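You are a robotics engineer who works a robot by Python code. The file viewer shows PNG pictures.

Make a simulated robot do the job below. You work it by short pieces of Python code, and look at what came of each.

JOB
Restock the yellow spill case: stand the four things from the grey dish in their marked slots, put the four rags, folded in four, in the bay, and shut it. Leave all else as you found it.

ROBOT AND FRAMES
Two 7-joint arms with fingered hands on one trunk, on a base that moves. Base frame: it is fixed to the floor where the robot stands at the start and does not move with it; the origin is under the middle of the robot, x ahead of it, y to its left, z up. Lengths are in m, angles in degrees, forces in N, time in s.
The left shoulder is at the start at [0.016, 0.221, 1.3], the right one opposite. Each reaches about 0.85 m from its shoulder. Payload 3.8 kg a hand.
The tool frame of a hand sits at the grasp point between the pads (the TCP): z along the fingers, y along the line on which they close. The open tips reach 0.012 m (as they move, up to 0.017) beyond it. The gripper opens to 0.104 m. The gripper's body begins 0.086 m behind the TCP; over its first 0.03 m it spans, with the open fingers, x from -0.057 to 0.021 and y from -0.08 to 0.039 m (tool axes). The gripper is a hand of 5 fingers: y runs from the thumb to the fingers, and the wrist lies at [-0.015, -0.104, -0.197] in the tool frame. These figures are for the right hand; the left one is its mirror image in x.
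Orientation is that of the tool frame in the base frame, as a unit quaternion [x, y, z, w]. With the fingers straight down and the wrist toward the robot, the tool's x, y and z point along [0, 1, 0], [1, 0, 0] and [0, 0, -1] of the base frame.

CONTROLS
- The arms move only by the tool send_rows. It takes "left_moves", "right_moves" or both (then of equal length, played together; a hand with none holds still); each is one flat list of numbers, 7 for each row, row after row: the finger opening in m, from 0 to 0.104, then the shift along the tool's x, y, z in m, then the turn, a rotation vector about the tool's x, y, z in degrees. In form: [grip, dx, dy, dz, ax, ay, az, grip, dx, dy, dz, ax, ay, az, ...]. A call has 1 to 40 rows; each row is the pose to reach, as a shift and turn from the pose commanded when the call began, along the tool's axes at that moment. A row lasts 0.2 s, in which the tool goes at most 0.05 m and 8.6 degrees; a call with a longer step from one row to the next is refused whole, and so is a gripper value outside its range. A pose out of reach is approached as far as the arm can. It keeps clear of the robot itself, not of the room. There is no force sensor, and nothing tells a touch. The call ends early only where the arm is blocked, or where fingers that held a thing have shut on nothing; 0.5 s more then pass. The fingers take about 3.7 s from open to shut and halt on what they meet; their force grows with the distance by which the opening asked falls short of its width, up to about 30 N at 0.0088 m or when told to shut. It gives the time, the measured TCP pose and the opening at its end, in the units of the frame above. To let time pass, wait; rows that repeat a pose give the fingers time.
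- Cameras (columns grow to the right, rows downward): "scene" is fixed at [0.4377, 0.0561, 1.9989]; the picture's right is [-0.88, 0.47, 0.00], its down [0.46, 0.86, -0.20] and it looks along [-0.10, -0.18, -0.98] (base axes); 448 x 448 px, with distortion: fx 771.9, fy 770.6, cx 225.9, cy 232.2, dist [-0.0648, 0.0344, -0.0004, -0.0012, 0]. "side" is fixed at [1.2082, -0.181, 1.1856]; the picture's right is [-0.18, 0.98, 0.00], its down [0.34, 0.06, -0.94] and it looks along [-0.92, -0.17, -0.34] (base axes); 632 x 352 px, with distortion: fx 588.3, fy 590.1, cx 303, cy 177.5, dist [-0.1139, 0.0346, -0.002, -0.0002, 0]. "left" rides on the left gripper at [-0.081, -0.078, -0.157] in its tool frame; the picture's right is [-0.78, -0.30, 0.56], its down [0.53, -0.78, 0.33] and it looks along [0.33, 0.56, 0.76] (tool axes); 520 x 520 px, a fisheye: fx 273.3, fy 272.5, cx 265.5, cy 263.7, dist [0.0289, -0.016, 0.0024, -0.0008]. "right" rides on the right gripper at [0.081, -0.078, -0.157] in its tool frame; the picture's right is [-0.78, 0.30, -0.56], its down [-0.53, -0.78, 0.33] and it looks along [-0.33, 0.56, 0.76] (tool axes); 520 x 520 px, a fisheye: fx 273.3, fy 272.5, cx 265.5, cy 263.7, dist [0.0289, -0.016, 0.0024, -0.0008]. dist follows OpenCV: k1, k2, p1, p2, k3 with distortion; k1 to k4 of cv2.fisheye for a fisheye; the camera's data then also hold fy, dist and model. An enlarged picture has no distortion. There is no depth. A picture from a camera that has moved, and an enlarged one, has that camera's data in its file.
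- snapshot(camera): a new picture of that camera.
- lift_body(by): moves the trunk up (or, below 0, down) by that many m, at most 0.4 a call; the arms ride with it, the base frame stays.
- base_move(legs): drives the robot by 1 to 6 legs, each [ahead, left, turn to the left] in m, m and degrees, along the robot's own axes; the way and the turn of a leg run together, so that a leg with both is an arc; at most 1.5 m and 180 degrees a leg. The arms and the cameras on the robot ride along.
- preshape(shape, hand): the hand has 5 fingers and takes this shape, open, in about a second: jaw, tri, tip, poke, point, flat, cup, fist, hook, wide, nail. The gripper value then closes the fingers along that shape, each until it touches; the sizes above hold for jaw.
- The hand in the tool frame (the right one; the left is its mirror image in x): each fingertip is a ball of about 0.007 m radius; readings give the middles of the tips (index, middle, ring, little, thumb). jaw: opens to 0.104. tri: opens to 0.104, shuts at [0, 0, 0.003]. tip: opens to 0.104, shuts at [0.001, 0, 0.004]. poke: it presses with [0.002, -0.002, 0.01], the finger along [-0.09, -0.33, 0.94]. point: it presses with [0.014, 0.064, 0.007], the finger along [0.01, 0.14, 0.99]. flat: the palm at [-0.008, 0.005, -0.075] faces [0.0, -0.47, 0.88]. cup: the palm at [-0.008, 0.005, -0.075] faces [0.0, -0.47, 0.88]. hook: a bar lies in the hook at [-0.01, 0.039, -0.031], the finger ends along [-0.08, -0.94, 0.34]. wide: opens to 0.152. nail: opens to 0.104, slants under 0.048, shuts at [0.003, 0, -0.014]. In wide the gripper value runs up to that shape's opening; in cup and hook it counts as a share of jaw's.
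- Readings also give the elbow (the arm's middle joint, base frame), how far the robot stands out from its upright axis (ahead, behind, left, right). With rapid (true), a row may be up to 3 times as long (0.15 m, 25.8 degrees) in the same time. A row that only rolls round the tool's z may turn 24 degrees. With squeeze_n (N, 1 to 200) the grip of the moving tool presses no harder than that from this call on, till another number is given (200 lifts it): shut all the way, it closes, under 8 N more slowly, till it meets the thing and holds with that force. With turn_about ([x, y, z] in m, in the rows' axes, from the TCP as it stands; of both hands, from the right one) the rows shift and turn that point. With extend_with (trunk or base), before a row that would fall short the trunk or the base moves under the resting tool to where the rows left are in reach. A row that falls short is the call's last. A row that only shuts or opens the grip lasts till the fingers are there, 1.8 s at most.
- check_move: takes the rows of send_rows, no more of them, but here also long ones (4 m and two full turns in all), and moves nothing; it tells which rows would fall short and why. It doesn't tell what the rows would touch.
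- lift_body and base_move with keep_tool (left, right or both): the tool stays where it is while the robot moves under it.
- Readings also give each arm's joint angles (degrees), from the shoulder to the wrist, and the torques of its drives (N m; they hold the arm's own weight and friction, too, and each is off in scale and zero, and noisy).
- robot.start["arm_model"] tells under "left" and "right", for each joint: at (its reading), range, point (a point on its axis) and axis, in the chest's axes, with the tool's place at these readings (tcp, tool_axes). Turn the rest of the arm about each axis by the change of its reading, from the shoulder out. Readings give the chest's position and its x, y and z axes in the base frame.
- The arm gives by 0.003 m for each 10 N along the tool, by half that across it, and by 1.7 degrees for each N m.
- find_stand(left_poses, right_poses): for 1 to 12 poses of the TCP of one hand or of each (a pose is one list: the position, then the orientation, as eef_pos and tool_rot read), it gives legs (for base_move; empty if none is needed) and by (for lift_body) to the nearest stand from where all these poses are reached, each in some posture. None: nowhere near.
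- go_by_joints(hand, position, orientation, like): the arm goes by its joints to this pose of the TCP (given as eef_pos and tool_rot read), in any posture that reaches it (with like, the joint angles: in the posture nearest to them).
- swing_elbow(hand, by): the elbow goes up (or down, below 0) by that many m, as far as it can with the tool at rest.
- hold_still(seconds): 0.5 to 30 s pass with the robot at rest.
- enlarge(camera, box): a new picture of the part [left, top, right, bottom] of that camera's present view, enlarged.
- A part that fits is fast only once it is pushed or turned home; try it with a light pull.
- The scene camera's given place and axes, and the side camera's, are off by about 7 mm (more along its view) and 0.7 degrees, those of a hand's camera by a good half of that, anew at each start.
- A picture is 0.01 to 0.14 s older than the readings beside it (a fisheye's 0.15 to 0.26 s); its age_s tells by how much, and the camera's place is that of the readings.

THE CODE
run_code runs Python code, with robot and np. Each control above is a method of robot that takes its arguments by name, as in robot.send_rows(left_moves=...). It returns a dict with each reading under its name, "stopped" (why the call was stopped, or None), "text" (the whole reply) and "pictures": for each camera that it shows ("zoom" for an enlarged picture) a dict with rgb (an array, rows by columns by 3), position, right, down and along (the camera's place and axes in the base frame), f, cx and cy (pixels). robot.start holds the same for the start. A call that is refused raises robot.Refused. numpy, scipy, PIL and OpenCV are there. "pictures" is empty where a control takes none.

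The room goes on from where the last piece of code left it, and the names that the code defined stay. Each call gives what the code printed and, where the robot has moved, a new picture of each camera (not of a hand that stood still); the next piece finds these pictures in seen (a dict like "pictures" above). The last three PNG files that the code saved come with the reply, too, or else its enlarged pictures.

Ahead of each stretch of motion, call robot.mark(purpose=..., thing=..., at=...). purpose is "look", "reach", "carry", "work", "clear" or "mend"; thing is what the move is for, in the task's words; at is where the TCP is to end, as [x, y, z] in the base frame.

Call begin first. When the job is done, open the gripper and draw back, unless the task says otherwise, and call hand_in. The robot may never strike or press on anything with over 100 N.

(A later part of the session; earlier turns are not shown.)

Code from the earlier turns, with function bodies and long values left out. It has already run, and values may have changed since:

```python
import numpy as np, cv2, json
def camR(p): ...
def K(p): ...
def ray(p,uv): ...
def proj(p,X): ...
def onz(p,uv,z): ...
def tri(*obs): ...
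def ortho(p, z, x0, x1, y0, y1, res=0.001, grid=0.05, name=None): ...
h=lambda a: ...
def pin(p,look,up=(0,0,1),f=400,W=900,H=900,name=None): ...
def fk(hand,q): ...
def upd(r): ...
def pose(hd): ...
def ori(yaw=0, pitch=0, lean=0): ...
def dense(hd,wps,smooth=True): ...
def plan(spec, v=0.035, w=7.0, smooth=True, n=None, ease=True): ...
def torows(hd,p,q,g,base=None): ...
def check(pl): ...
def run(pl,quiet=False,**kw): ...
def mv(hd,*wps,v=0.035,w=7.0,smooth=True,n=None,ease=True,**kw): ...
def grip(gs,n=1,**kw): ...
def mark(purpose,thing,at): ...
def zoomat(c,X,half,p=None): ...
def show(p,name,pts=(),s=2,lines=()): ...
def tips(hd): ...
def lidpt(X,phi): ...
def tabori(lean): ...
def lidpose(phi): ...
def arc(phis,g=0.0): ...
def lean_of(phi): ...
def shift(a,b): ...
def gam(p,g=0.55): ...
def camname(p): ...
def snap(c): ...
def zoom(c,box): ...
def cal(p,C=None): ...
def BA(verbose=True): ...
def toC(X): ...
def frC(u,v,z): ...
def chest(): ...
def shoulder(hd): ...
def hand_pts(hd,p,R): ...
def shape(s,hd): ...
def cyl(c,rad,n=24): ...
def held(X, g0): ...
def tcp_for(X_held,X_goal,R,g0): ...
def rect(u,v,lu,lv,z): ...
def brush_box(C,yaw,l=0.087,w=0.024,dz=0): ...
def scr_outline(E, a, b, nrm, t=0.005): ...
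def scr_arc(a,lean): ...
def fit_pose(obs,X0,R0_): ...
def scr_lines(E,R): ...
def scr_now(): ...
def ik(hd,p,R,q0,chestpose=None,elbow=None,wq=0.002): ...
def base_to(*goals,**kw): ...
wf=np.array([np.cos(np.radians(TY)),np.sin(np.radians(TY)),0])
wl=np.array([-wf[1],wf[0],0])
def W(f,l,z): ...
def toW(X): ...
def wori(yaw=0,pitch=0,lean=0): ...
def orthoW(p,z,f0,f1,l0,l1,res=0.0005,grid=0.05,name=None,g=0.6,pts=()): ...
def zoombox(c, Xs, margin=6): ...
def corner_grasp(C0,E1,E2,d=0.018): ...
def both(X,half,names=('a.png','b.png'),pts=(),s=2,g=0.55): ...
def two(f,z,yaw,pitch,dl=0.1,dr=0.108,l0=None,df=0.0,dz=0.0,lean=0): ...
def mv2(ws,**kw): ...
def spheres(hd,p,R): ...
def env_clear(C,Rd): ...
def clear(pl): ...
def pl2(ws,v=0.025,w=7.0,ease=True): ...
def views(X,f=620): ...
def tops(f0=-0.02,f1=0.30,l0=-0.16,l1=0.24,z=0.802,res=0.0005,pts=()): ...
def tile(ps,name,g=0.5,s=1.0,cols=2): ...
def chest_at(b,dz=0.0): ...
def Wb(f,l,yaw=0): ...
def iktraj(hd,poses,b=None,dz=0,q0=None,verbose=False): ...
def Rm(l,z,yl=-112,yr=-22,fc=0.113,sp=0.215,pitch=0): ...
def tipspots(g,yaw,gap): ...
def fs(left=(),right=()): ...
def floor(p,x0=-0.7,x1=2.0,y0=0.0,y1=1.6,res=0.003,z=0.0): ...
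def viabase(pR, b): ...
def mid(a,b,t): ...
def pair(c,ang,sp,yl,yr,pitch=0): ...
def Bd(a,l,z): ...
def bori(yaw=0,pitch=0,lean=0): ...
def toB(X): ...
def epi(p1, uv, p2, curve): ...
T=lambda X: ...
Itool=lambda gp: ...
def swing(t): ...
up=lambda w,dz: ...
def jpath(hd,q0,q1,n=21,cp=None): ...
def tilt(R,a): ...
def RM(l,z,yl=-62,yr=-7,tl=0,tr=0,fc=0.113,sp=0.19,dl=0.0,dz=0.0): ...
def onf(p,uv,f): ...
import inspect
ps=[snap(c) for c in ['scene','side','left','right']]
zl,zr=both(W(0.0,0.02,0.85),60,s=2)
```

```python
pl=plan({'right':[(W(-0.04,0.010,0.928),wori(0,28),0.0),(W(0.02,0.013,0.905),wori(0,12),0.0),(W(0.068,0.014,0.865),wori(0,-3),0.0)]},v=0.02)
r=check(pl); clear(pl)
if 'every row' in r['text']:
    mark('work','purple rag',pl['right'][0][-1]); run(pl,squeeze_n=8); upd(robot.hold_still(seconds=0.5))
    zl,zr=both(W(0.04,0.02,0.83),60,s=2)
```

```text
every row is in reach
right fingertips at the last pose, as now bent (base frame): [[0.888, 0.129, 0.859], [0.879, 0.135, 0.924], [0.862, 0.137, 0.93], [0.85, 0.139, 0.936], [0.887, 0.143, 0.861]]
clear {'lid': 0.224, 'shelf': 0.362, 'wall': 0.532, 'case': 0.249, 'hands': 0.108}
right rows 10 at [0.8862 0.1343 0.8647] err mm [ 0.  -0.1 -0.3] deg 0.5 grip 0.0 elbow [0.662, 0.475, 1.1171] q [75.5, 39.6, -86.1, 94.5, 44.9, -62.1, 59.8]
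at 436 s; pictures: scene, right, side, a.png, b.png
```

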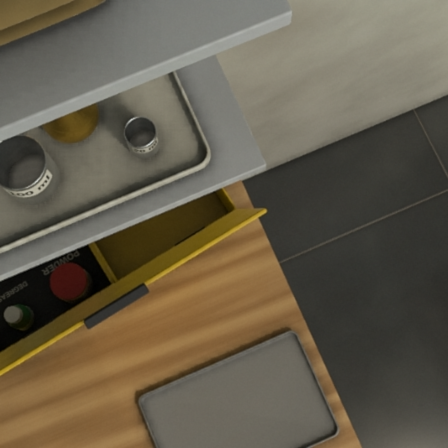

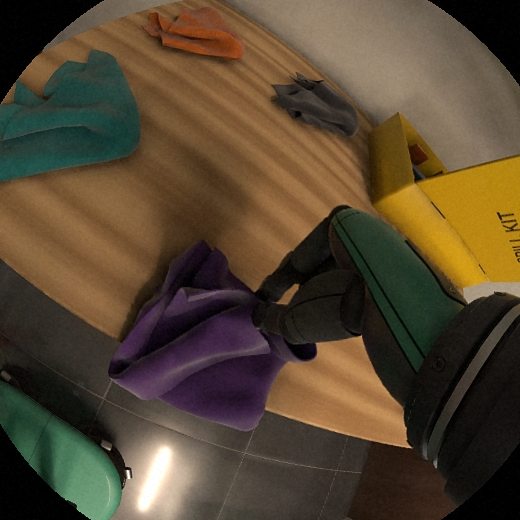

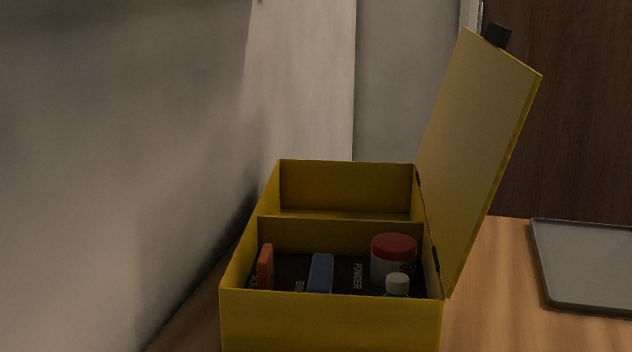

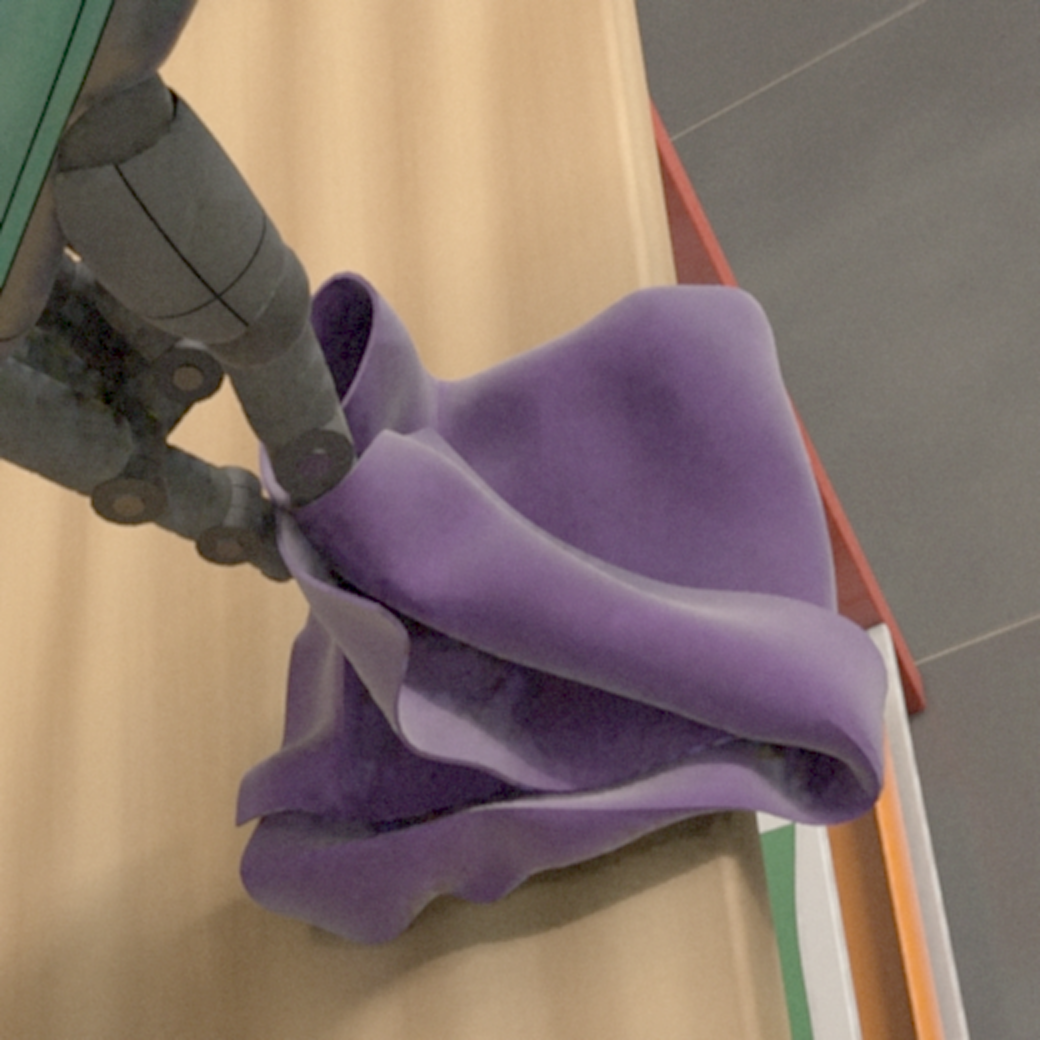

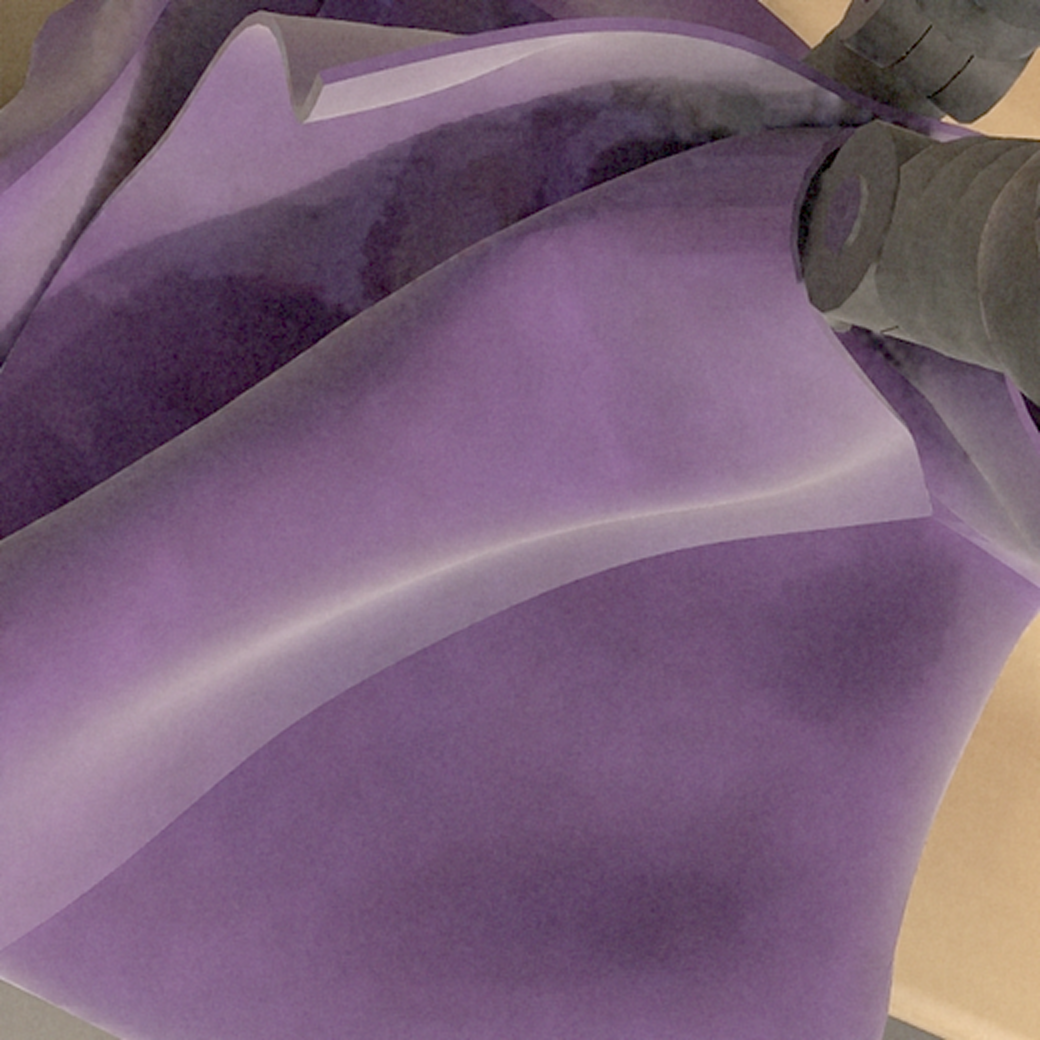

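```python
ql,qr=views(W(0.04,0.02,0.83),f=900)
```

```text
at 436 s; pictures: a.png, b.png
```

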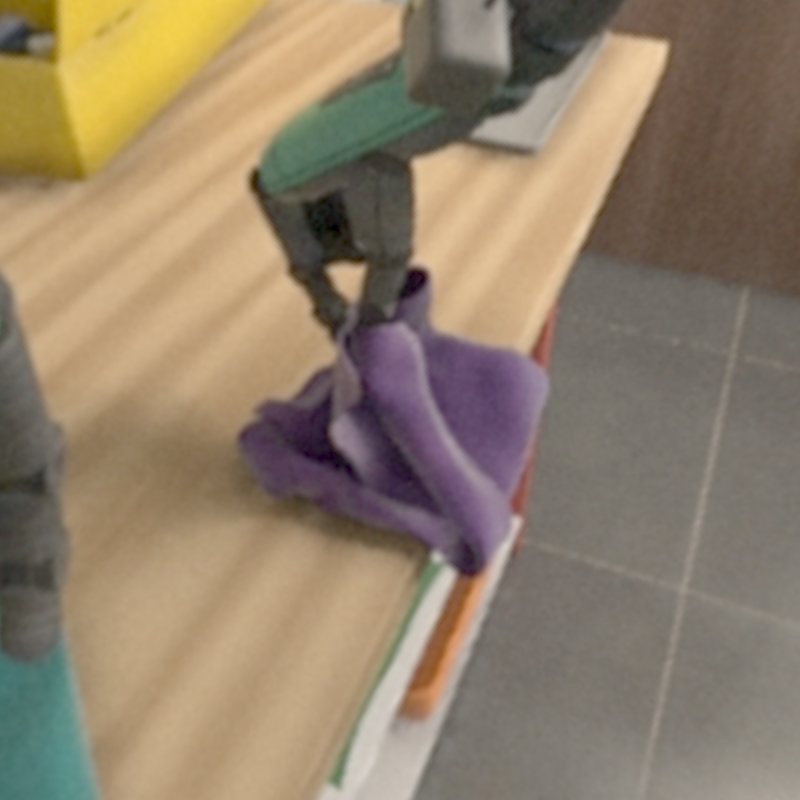

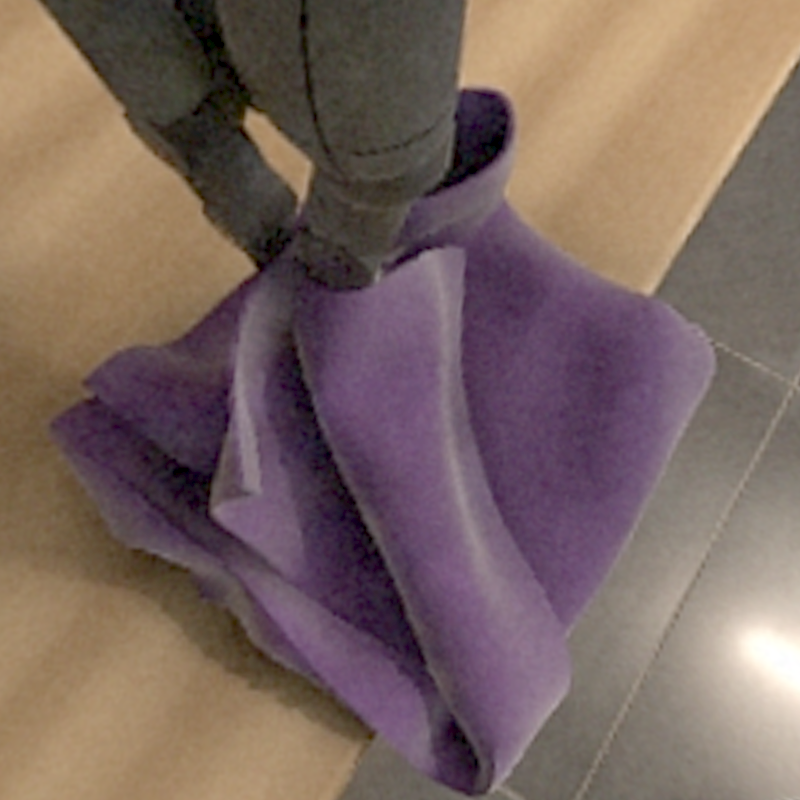

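```python
for n,a,b in [('tail inner',(255,410),(83,385)),('tail hem top',(240,440),(52,428)),('outer corner',(412,325),(465,248)),('inner corner',(352,400),(258,490)),('loop',(420,270),(490,92)),('spine open',(470,572),(482,793)),('spine closed',(547,385),(712,355))]:
    X,res=tri((ql,a),(qr,b)); print(n,toW(X),res)
X,res=tri((zl,h((430,430))),(zr,h((932,515)))); print(toW(X),res)
X,res=tri((zl,h((385,432))),(zr,h((905,430)))); print(toW(X),res)
print(toW(ql['position']),toW(qr['position']))
```

```text
tail inner [0.1007 0.0596 0.8371] [0.0011 0.0011]
tail hem top [0.1051 0.0702 0.8255] [0.0019 0.0019]
outer corner [ 0.0439 -0.0103  0.8542] [0.0016 0.0016]
inner corner [0.045  0.0628 0.8639] [0.0007 0.0007]
loop [ 0.0559 -0.045   0.8634] [0.0012 0.0012]
spine open [-0.0213  0.0821  0.7965] [0.0017 0.0017]
spine closed [-0.0193 -0.049   0.803 ] [0.0008 0.0008]
[ 0.0475 -0.0229  0.8355] [0.0004 0.0004]
[ 0.0482 -0.0047  0.8557] [0.0001 0.0001]
[-0.0843  0.3298  1.1314] [-0.0071  0.0924  1.0266]
at 436 s; pictures: none, as the robot has not moved
```

```python
pl=plan({'right':[(W(0.078,0.017,0.838),wori(0,-18),0.0)]},v=0.015,w=5)
r=check(pl); clear(pl)
if 'every row' in r['text']:
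    mark('work','purple rag',pl['right'][0][-1]); run(pl,squeeze_n=8)
    ql,qr=views(W(0.04,0.02,0.82),f=900); zl=cal(zoomat('left',W(0.04,0.02,0.82),60)); show(gam(zl),'c.png',s=2)
```

```text
every row is in reach
right fingertips at the last pose, as now bent (base frame): [[0.889, 0.12, 0.831], [0.88, 0.109, 0.895], [0.863, 0.109, 0.901], [0.851, 0.109, 0.907], [0.888, 0.133, 0.837]]
clear {'lid': 0.211, 'shelf': 0.309, 'wall': 0.506, 'case': 0.223, 'hands': 0.105}
right rows 5 at [0.8888 0.1238 0.8376] err mm [ 0.4 -0.4 -0.4] deg 0.5 grip 0.0 elbow [0.7079, 0.439, 1.1171] q [77.3, 28.1, -86.3, 73.2, 63.0, -67.3, 44.3]
at 438 s; pictures: scene, right, side, a.png, b.png, c.png
```

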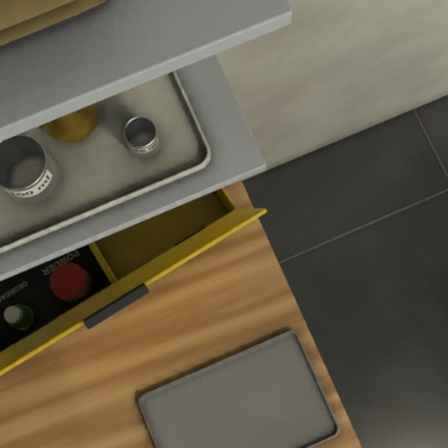

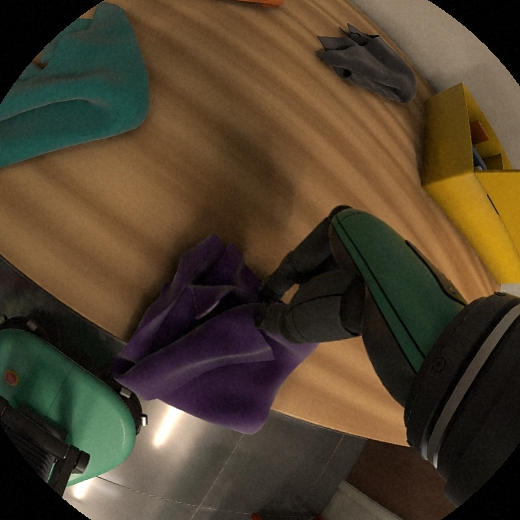

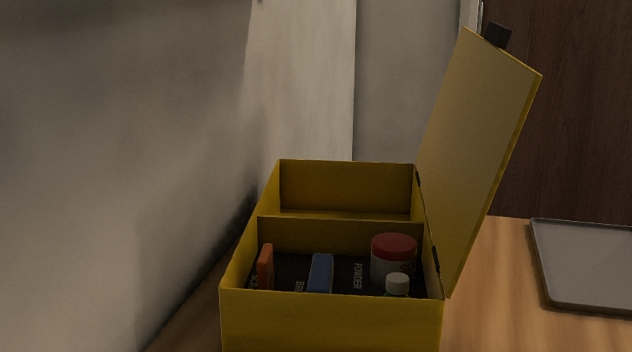

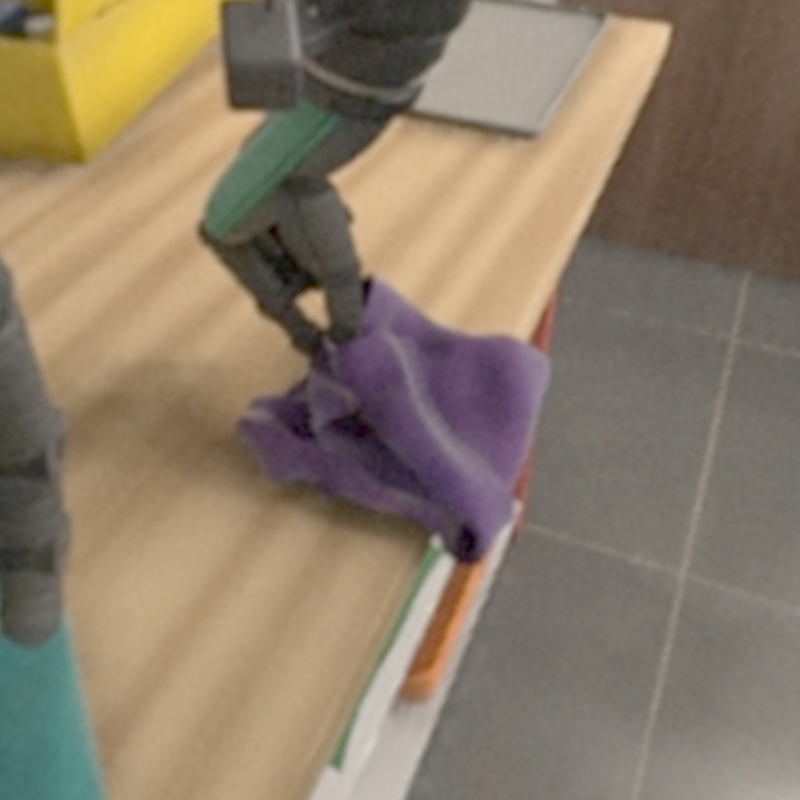

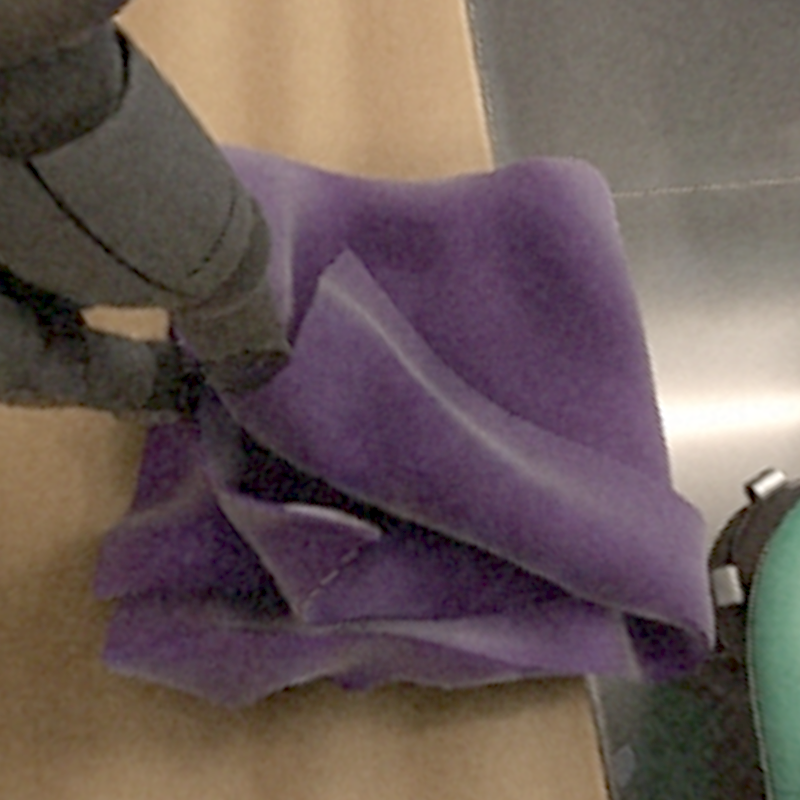

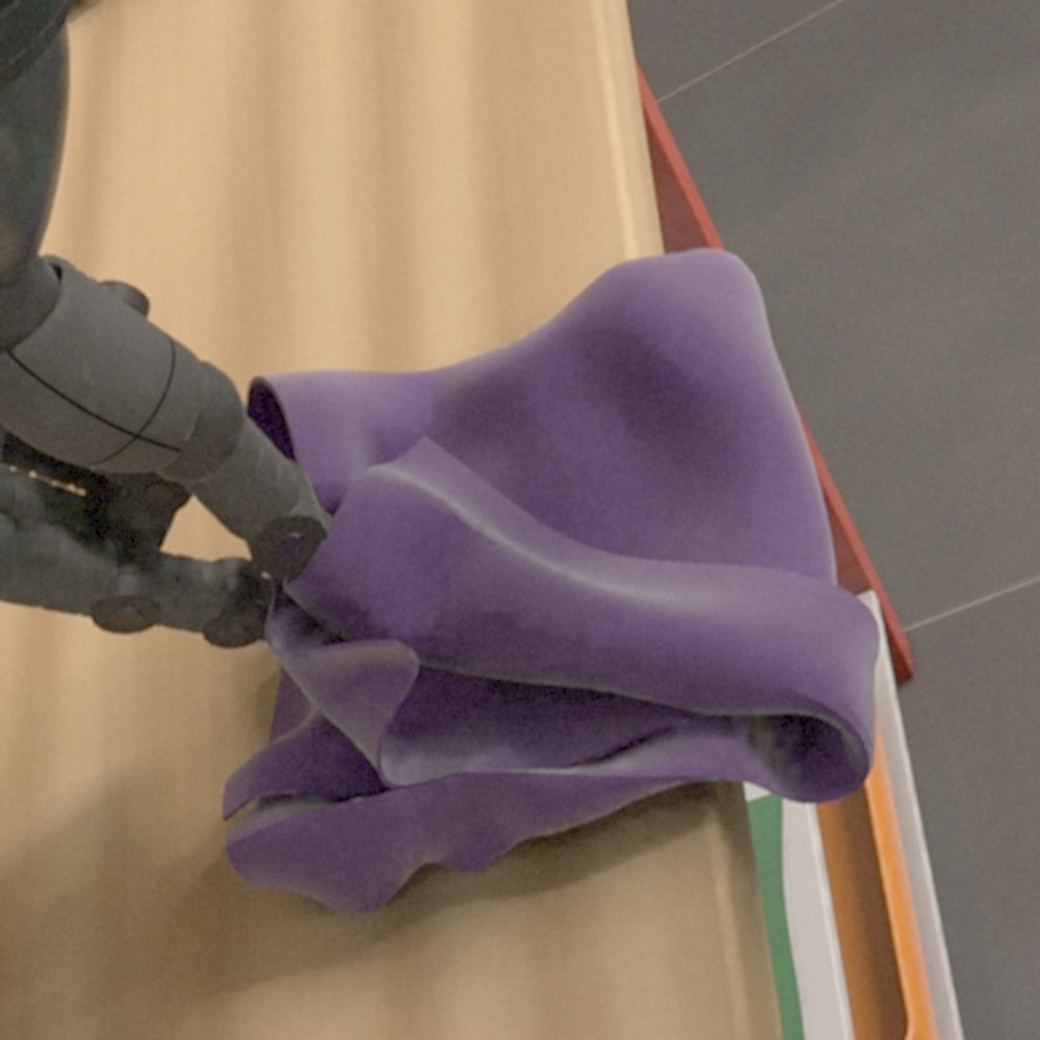

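```python
pl=plan({'right':[(W(0.086,0.018,0.838),wori(0,-18),0.016),(W(0.09,0.018,0.852),wori(0,-15),0.03),(W(0.07,0.0,0.92),wori(0,0),0.04)]},v=[0.01,0.012,0.025],w=5)
r=check(pl); clear(pl)
if 'every row' in r['text']:
    mark('clear','purple rag',pl['right'][0][-1]); run(pl); upd(robot.hold_still(seconds=0.5))
    ql,qr=views(W(0.04,0.02,0.82),f=900); zl=cal(zoomat('left',W(0.04,0.02,0.82),60)); show(gam(zl),'c.png',s=2)
```

```text
every row is in reach
right fingertips at the last pose, as now bent (base frame): [[0.872, 0.128, 0.915], [0.864, 0.138, 0.979], [0.847, 0.14, 0.985], [0.835, 0.142, 0.991], [0.871, 0.142, 0.916]]
clear {'lid': 0.201, 'shelf': 0.303, 'wall': 0.497, 'case': 0.215, 'hands': 0.104}
right rows 8 at [0.8722 0.1346 0.9198] err mm [ 0.2  1.2 -0.2] deg 0.4 grip 0.0368 elbow [0.6451, 0.4829, 1.1429] q [80.8, 43.8, -85.5, 100.2, 47.3, -65.2, 59.8]
at 440 s; pictures: scene, right, side, a.png, b.png, c.png
```

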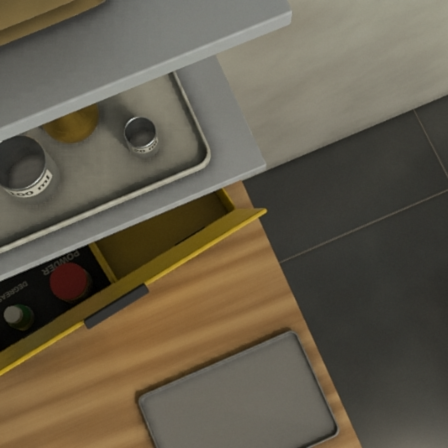

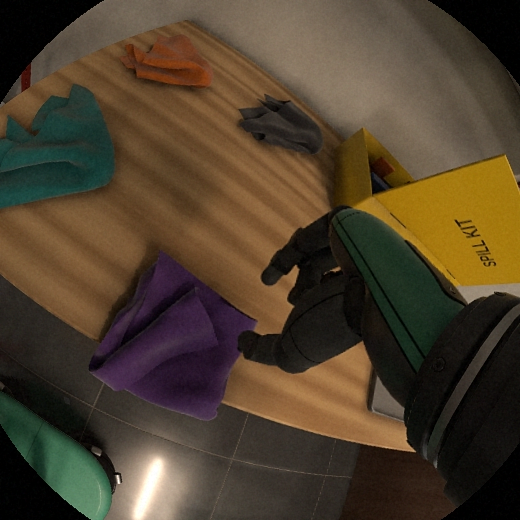

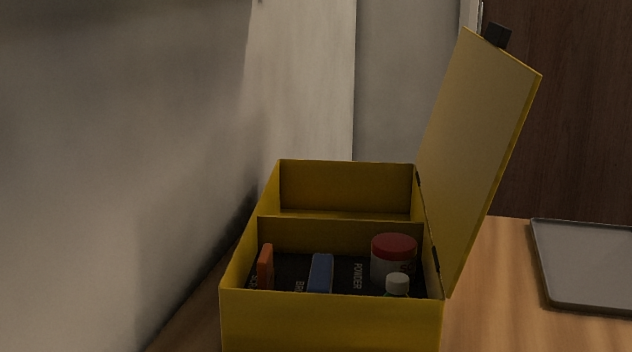

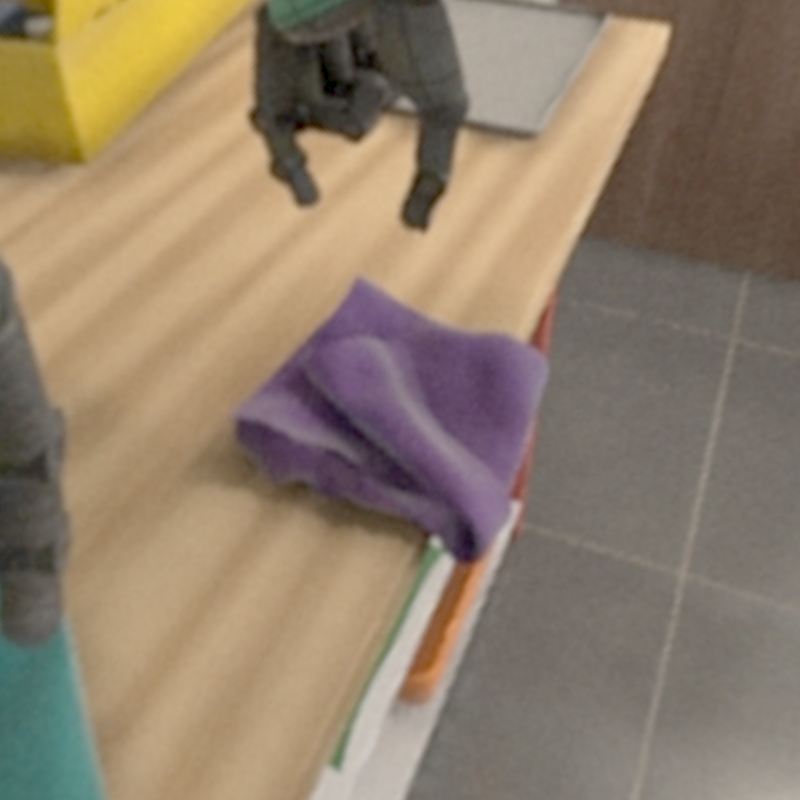

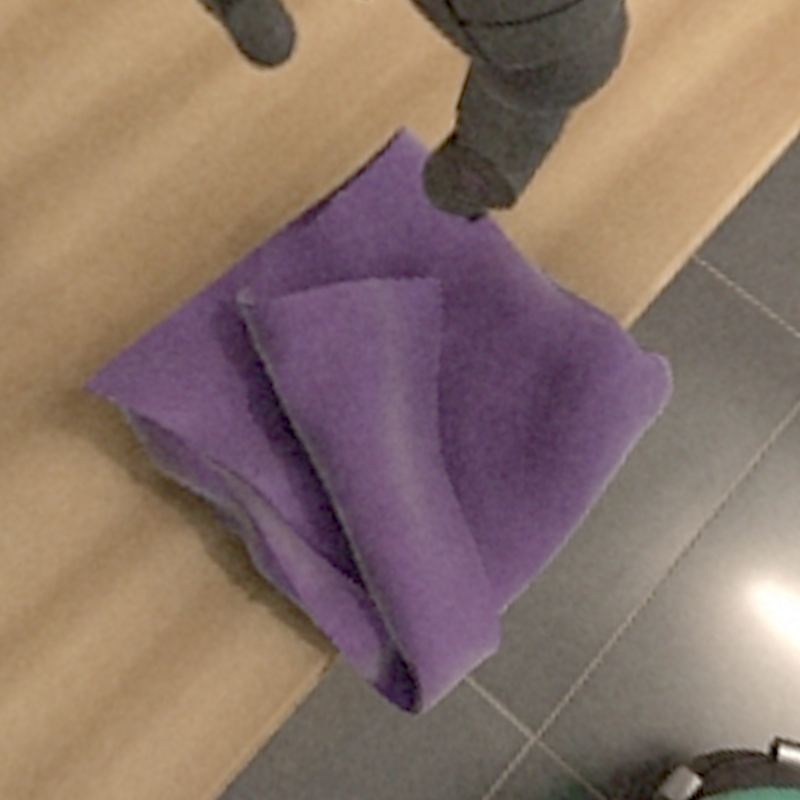

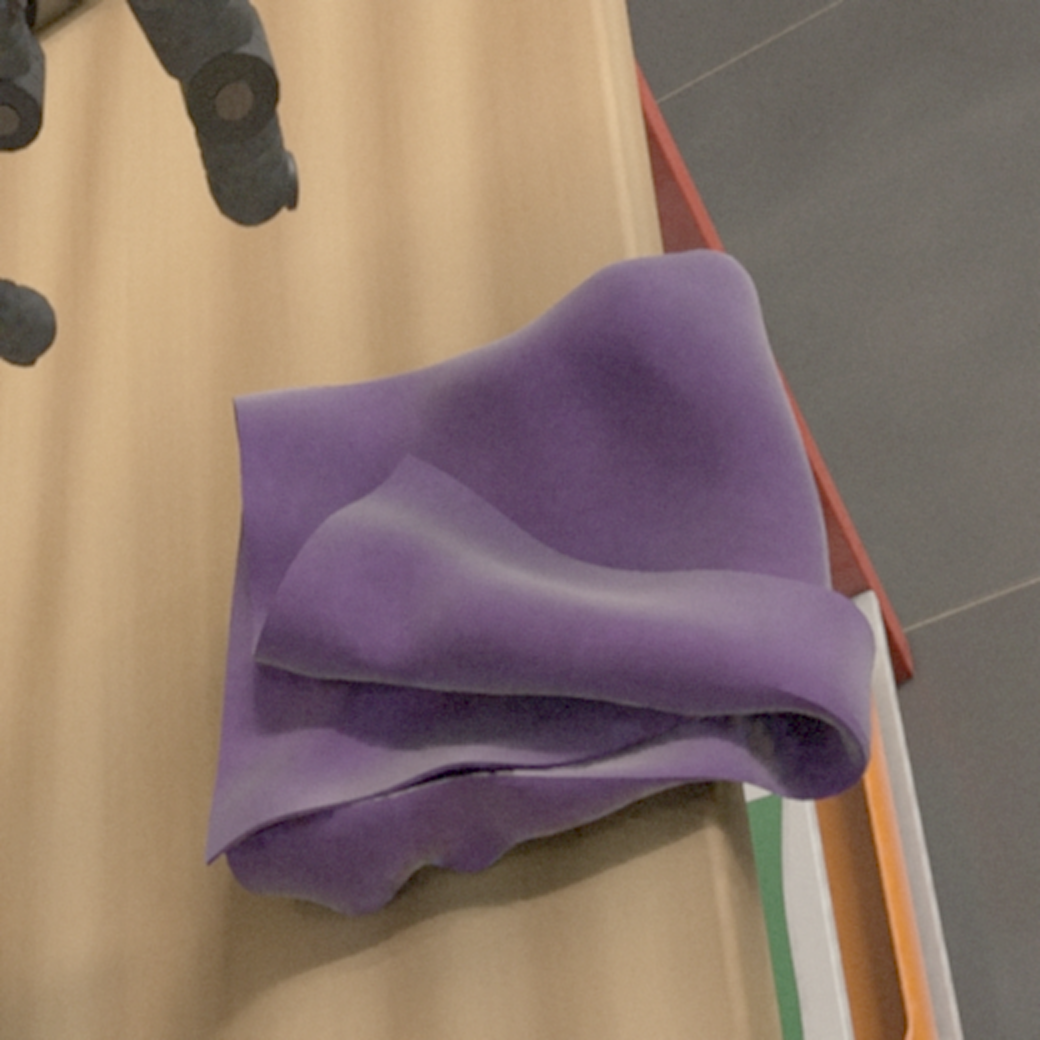

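```python
zr=cal(zoomat('right',W(0.05,0.02,0.82),75)); show(gam(zr),'a.png',s=2)
print(toW(zr['position']))
for n,a,b in [('flap corner',(408,455),(440,280)),('flap fold end',(256,657),(240,297)),('inner corner',(207,862),(84,387)),('closed end',(235,400),(402,128)),('spine open',(830,798),(415,712)),('spine closed',(725,255),(668,365)),('hem at spine',(850,597),(500,620))]:
    X,res=tri((zl,h(a)),(qr,b)); print(n,toW(X),res)
```

```text
[-0.013   0.0796  1.0776]
flap corner [ 0.0534 -0.0143  0.8289] [0.0009 0.0009]
flap fold end [0.0901 0.0315 0.8376] [0.0015 0.0015]
inner corner [0.1039 0.08   0.8371] [0.0013 0.0013]
closed end [ 0.0889 -0.0377  0.8457] [0.0015 0.0015]
spine open [-0.0196  0.0848  0.7915] [0.0033 0.0033]
spine closed [-0.0158 -0.0482  0.8092] [0.0024 0.0024]
hem at spine [-0.0264  0.0464  0.7986] [0.0021 0.0021]
at 440 s; pictures: a.png
```

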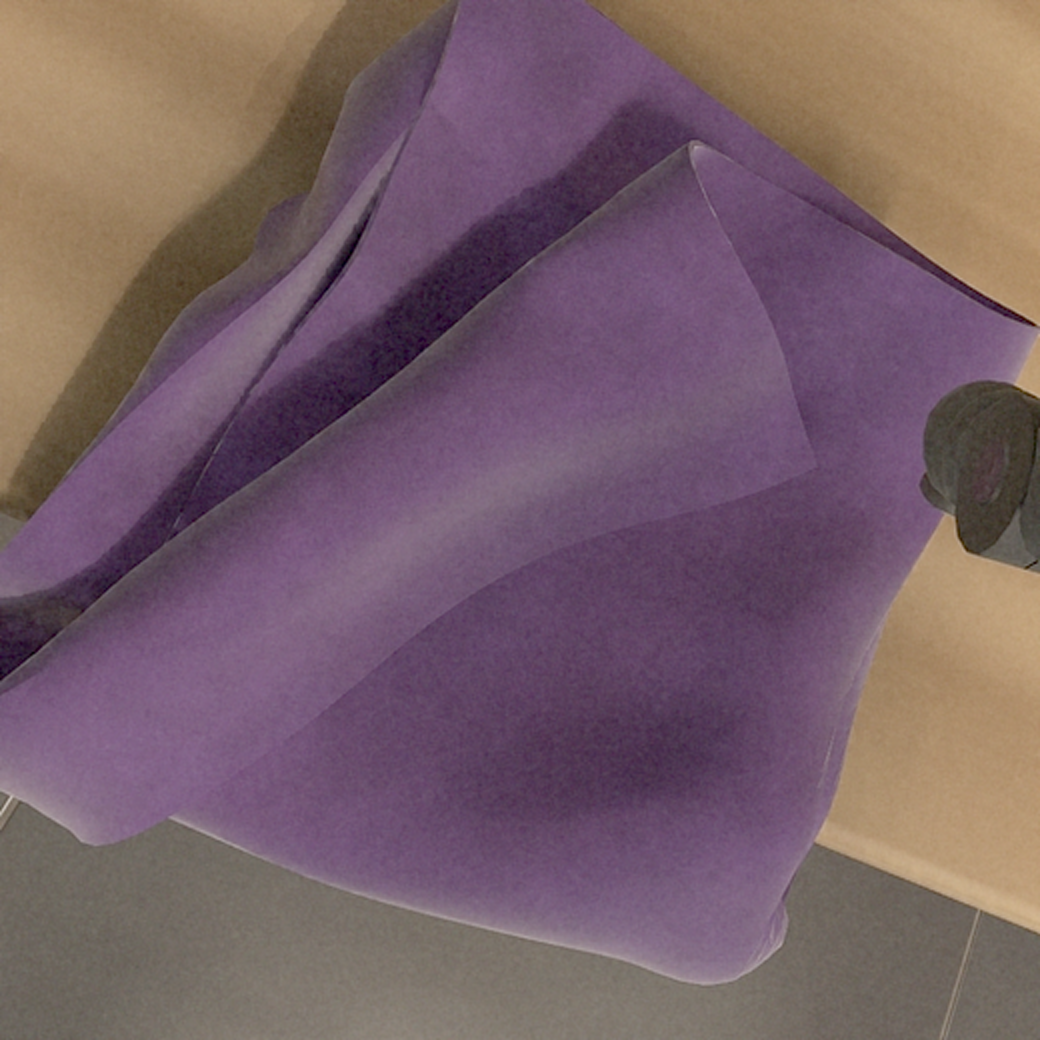

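```python
for a in [(385,478),(330,515),(285,580)]:
    X,res=epi(zl,a,zr,[(815,465),(790,370),(745,265),(695,150)]); print(toW(X),res)
for a in [(470,500),(540,552),(640,570)]:
    X,res=epi(zl,a,zr,[(815,465),(700,510),(550,552),(420,630),(170,820)]); print('free',toW(X),res)
g=W(0.064,0.015,0.838); yaw=58; gap=0.023
d=(wf*np.cos(np.radians(yaw))+wl*np.sin(np.radians(yaw)))*(gap/2+0.0075)
show(gam(zr),'a.png',s=2,pts=[g,g+d,g-d]); show(gam(zl),'b.png',s=2,pts=[g,g+d,g-d])
pl=plan({'right':[(W(0.064,0.015,0.87),wori(58),gap),(W(0.064,0.015,0.832),wori(58),gap)]})
r=check(pl); clear(pl)
```

```text
[ 0.0591 -0.0121  0.8279] [0.0001 0.0002]
[0.0676 0.0035 0.8392] [0.0001 0.0001]
[0.0782 0.0183 0.8416] [0.0001 0.0002]
free [ 0.0425 -0.0028  0.8199] [0.0001 0.0001]
free [0.0304 0.0126 0.8121] [0.0001 0.0001]
free [0.0089 0.0299 0.8129] [0.0001 0.0002]
every row is in reach
right fingertips at the last pose, as now bent (base frame): [[0.91, 0.122, 0.829], [0.879, 0.133, 0.88], [0.867, 0.122, 0.887], [0.86, 0.113, 0.894], [0.865, 0.154, 0.829]]
clear {'lid': 0.207, 'shelf': 0.321, 'wall': 0.518, 'case': 0.258, 'hands': 0.129}
at 440 s; pictures: scene, side, a.png, b.png
```

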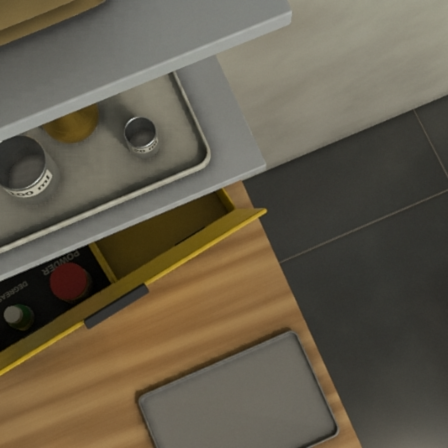

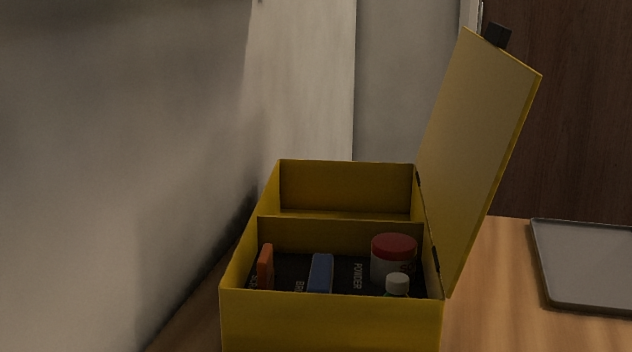

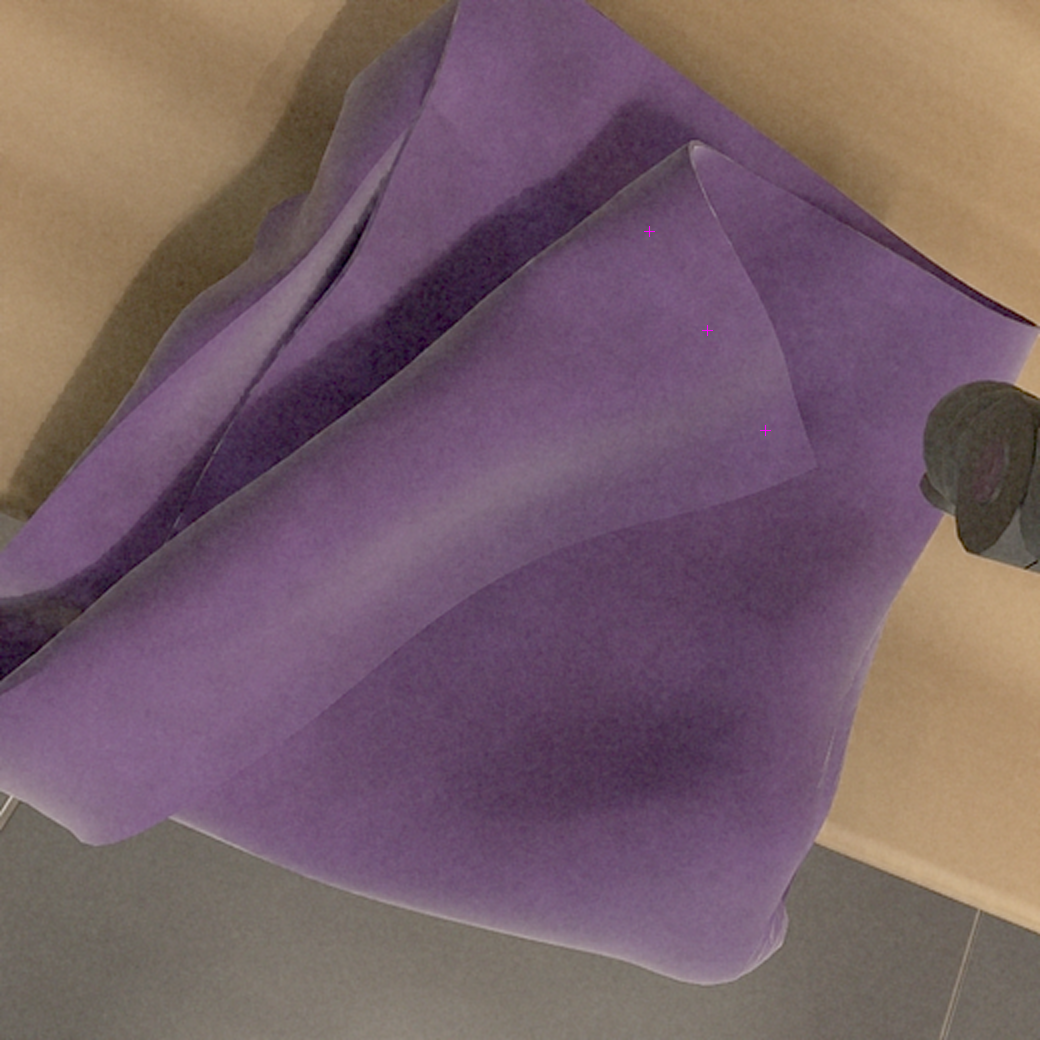

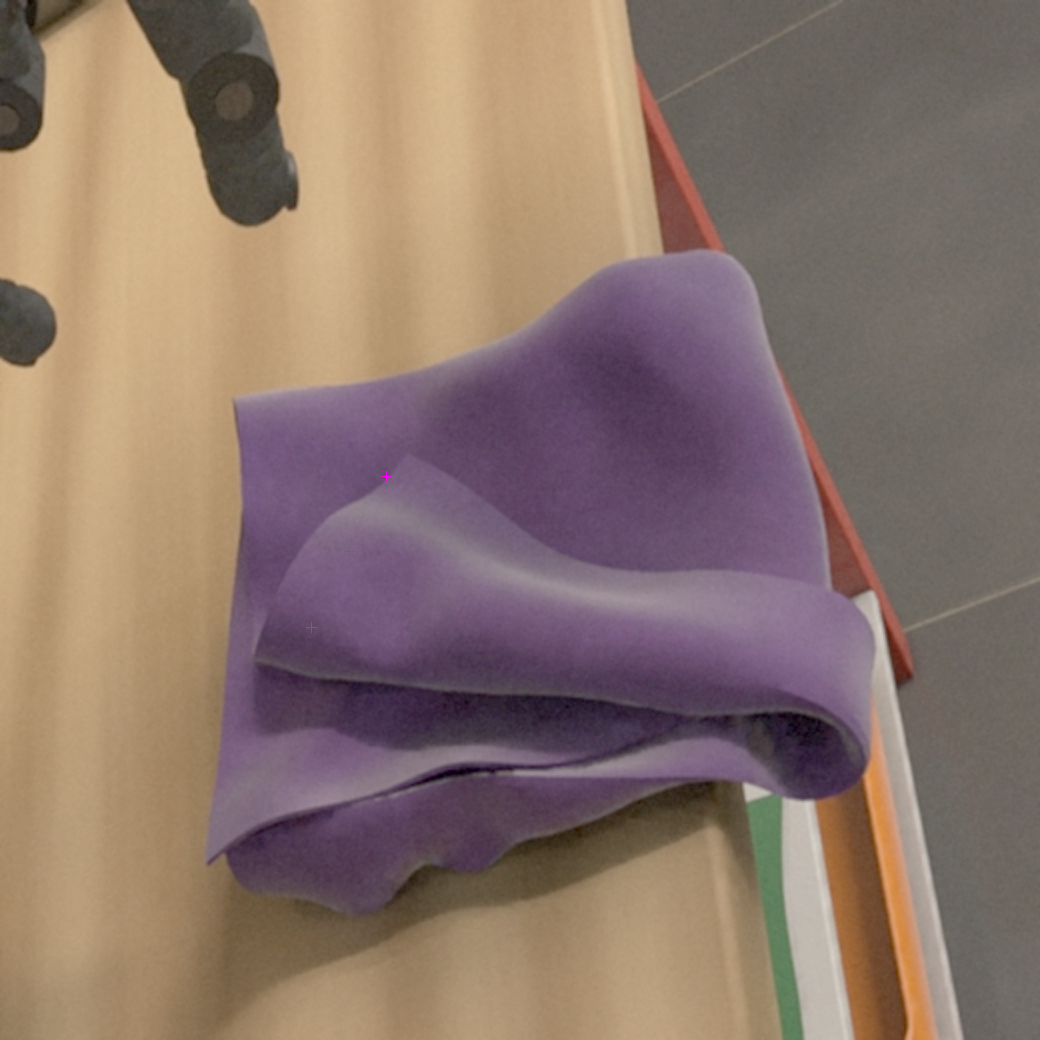

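```python
gap=0.026
pl=plan({'right':[(W(0.0625,0.0165,0.87),wori(58),gap),(W(0.0625,0.0165,0.831),wori(58),gap)]},v=[0.03,0.012],w=8)
r=check(pl)
if 'every row' in r['text']:
    mark('mend','purple rag',pl['right'][0][-1]); run(pl)
    zl,zr=both(W(0.0625,0.0165,0.83),45)
```

```text
every row is in reach
right fingertips at the last pose, as now bent (base frame): [[0.912, 0.124, 0.828], [0.881, 0.134, 0.879], [0.869, 0.123, 0.886], [0.862, 0.115, 0.893], [0.867, 0.155, 0.828]]
right rows 12 at [0.8893 0.1388 0.831 ] err mm [ 0.3 -0.9  0. ] deg 0.3 grip 0.0262 elbow [0.662, 0.48, 1.105] q [71.8, 39.7, -83.5, 78.1, 93.9, -45.0, -33.6]
at 443 s; pictures: scene, right, side, a.png, b.png
```

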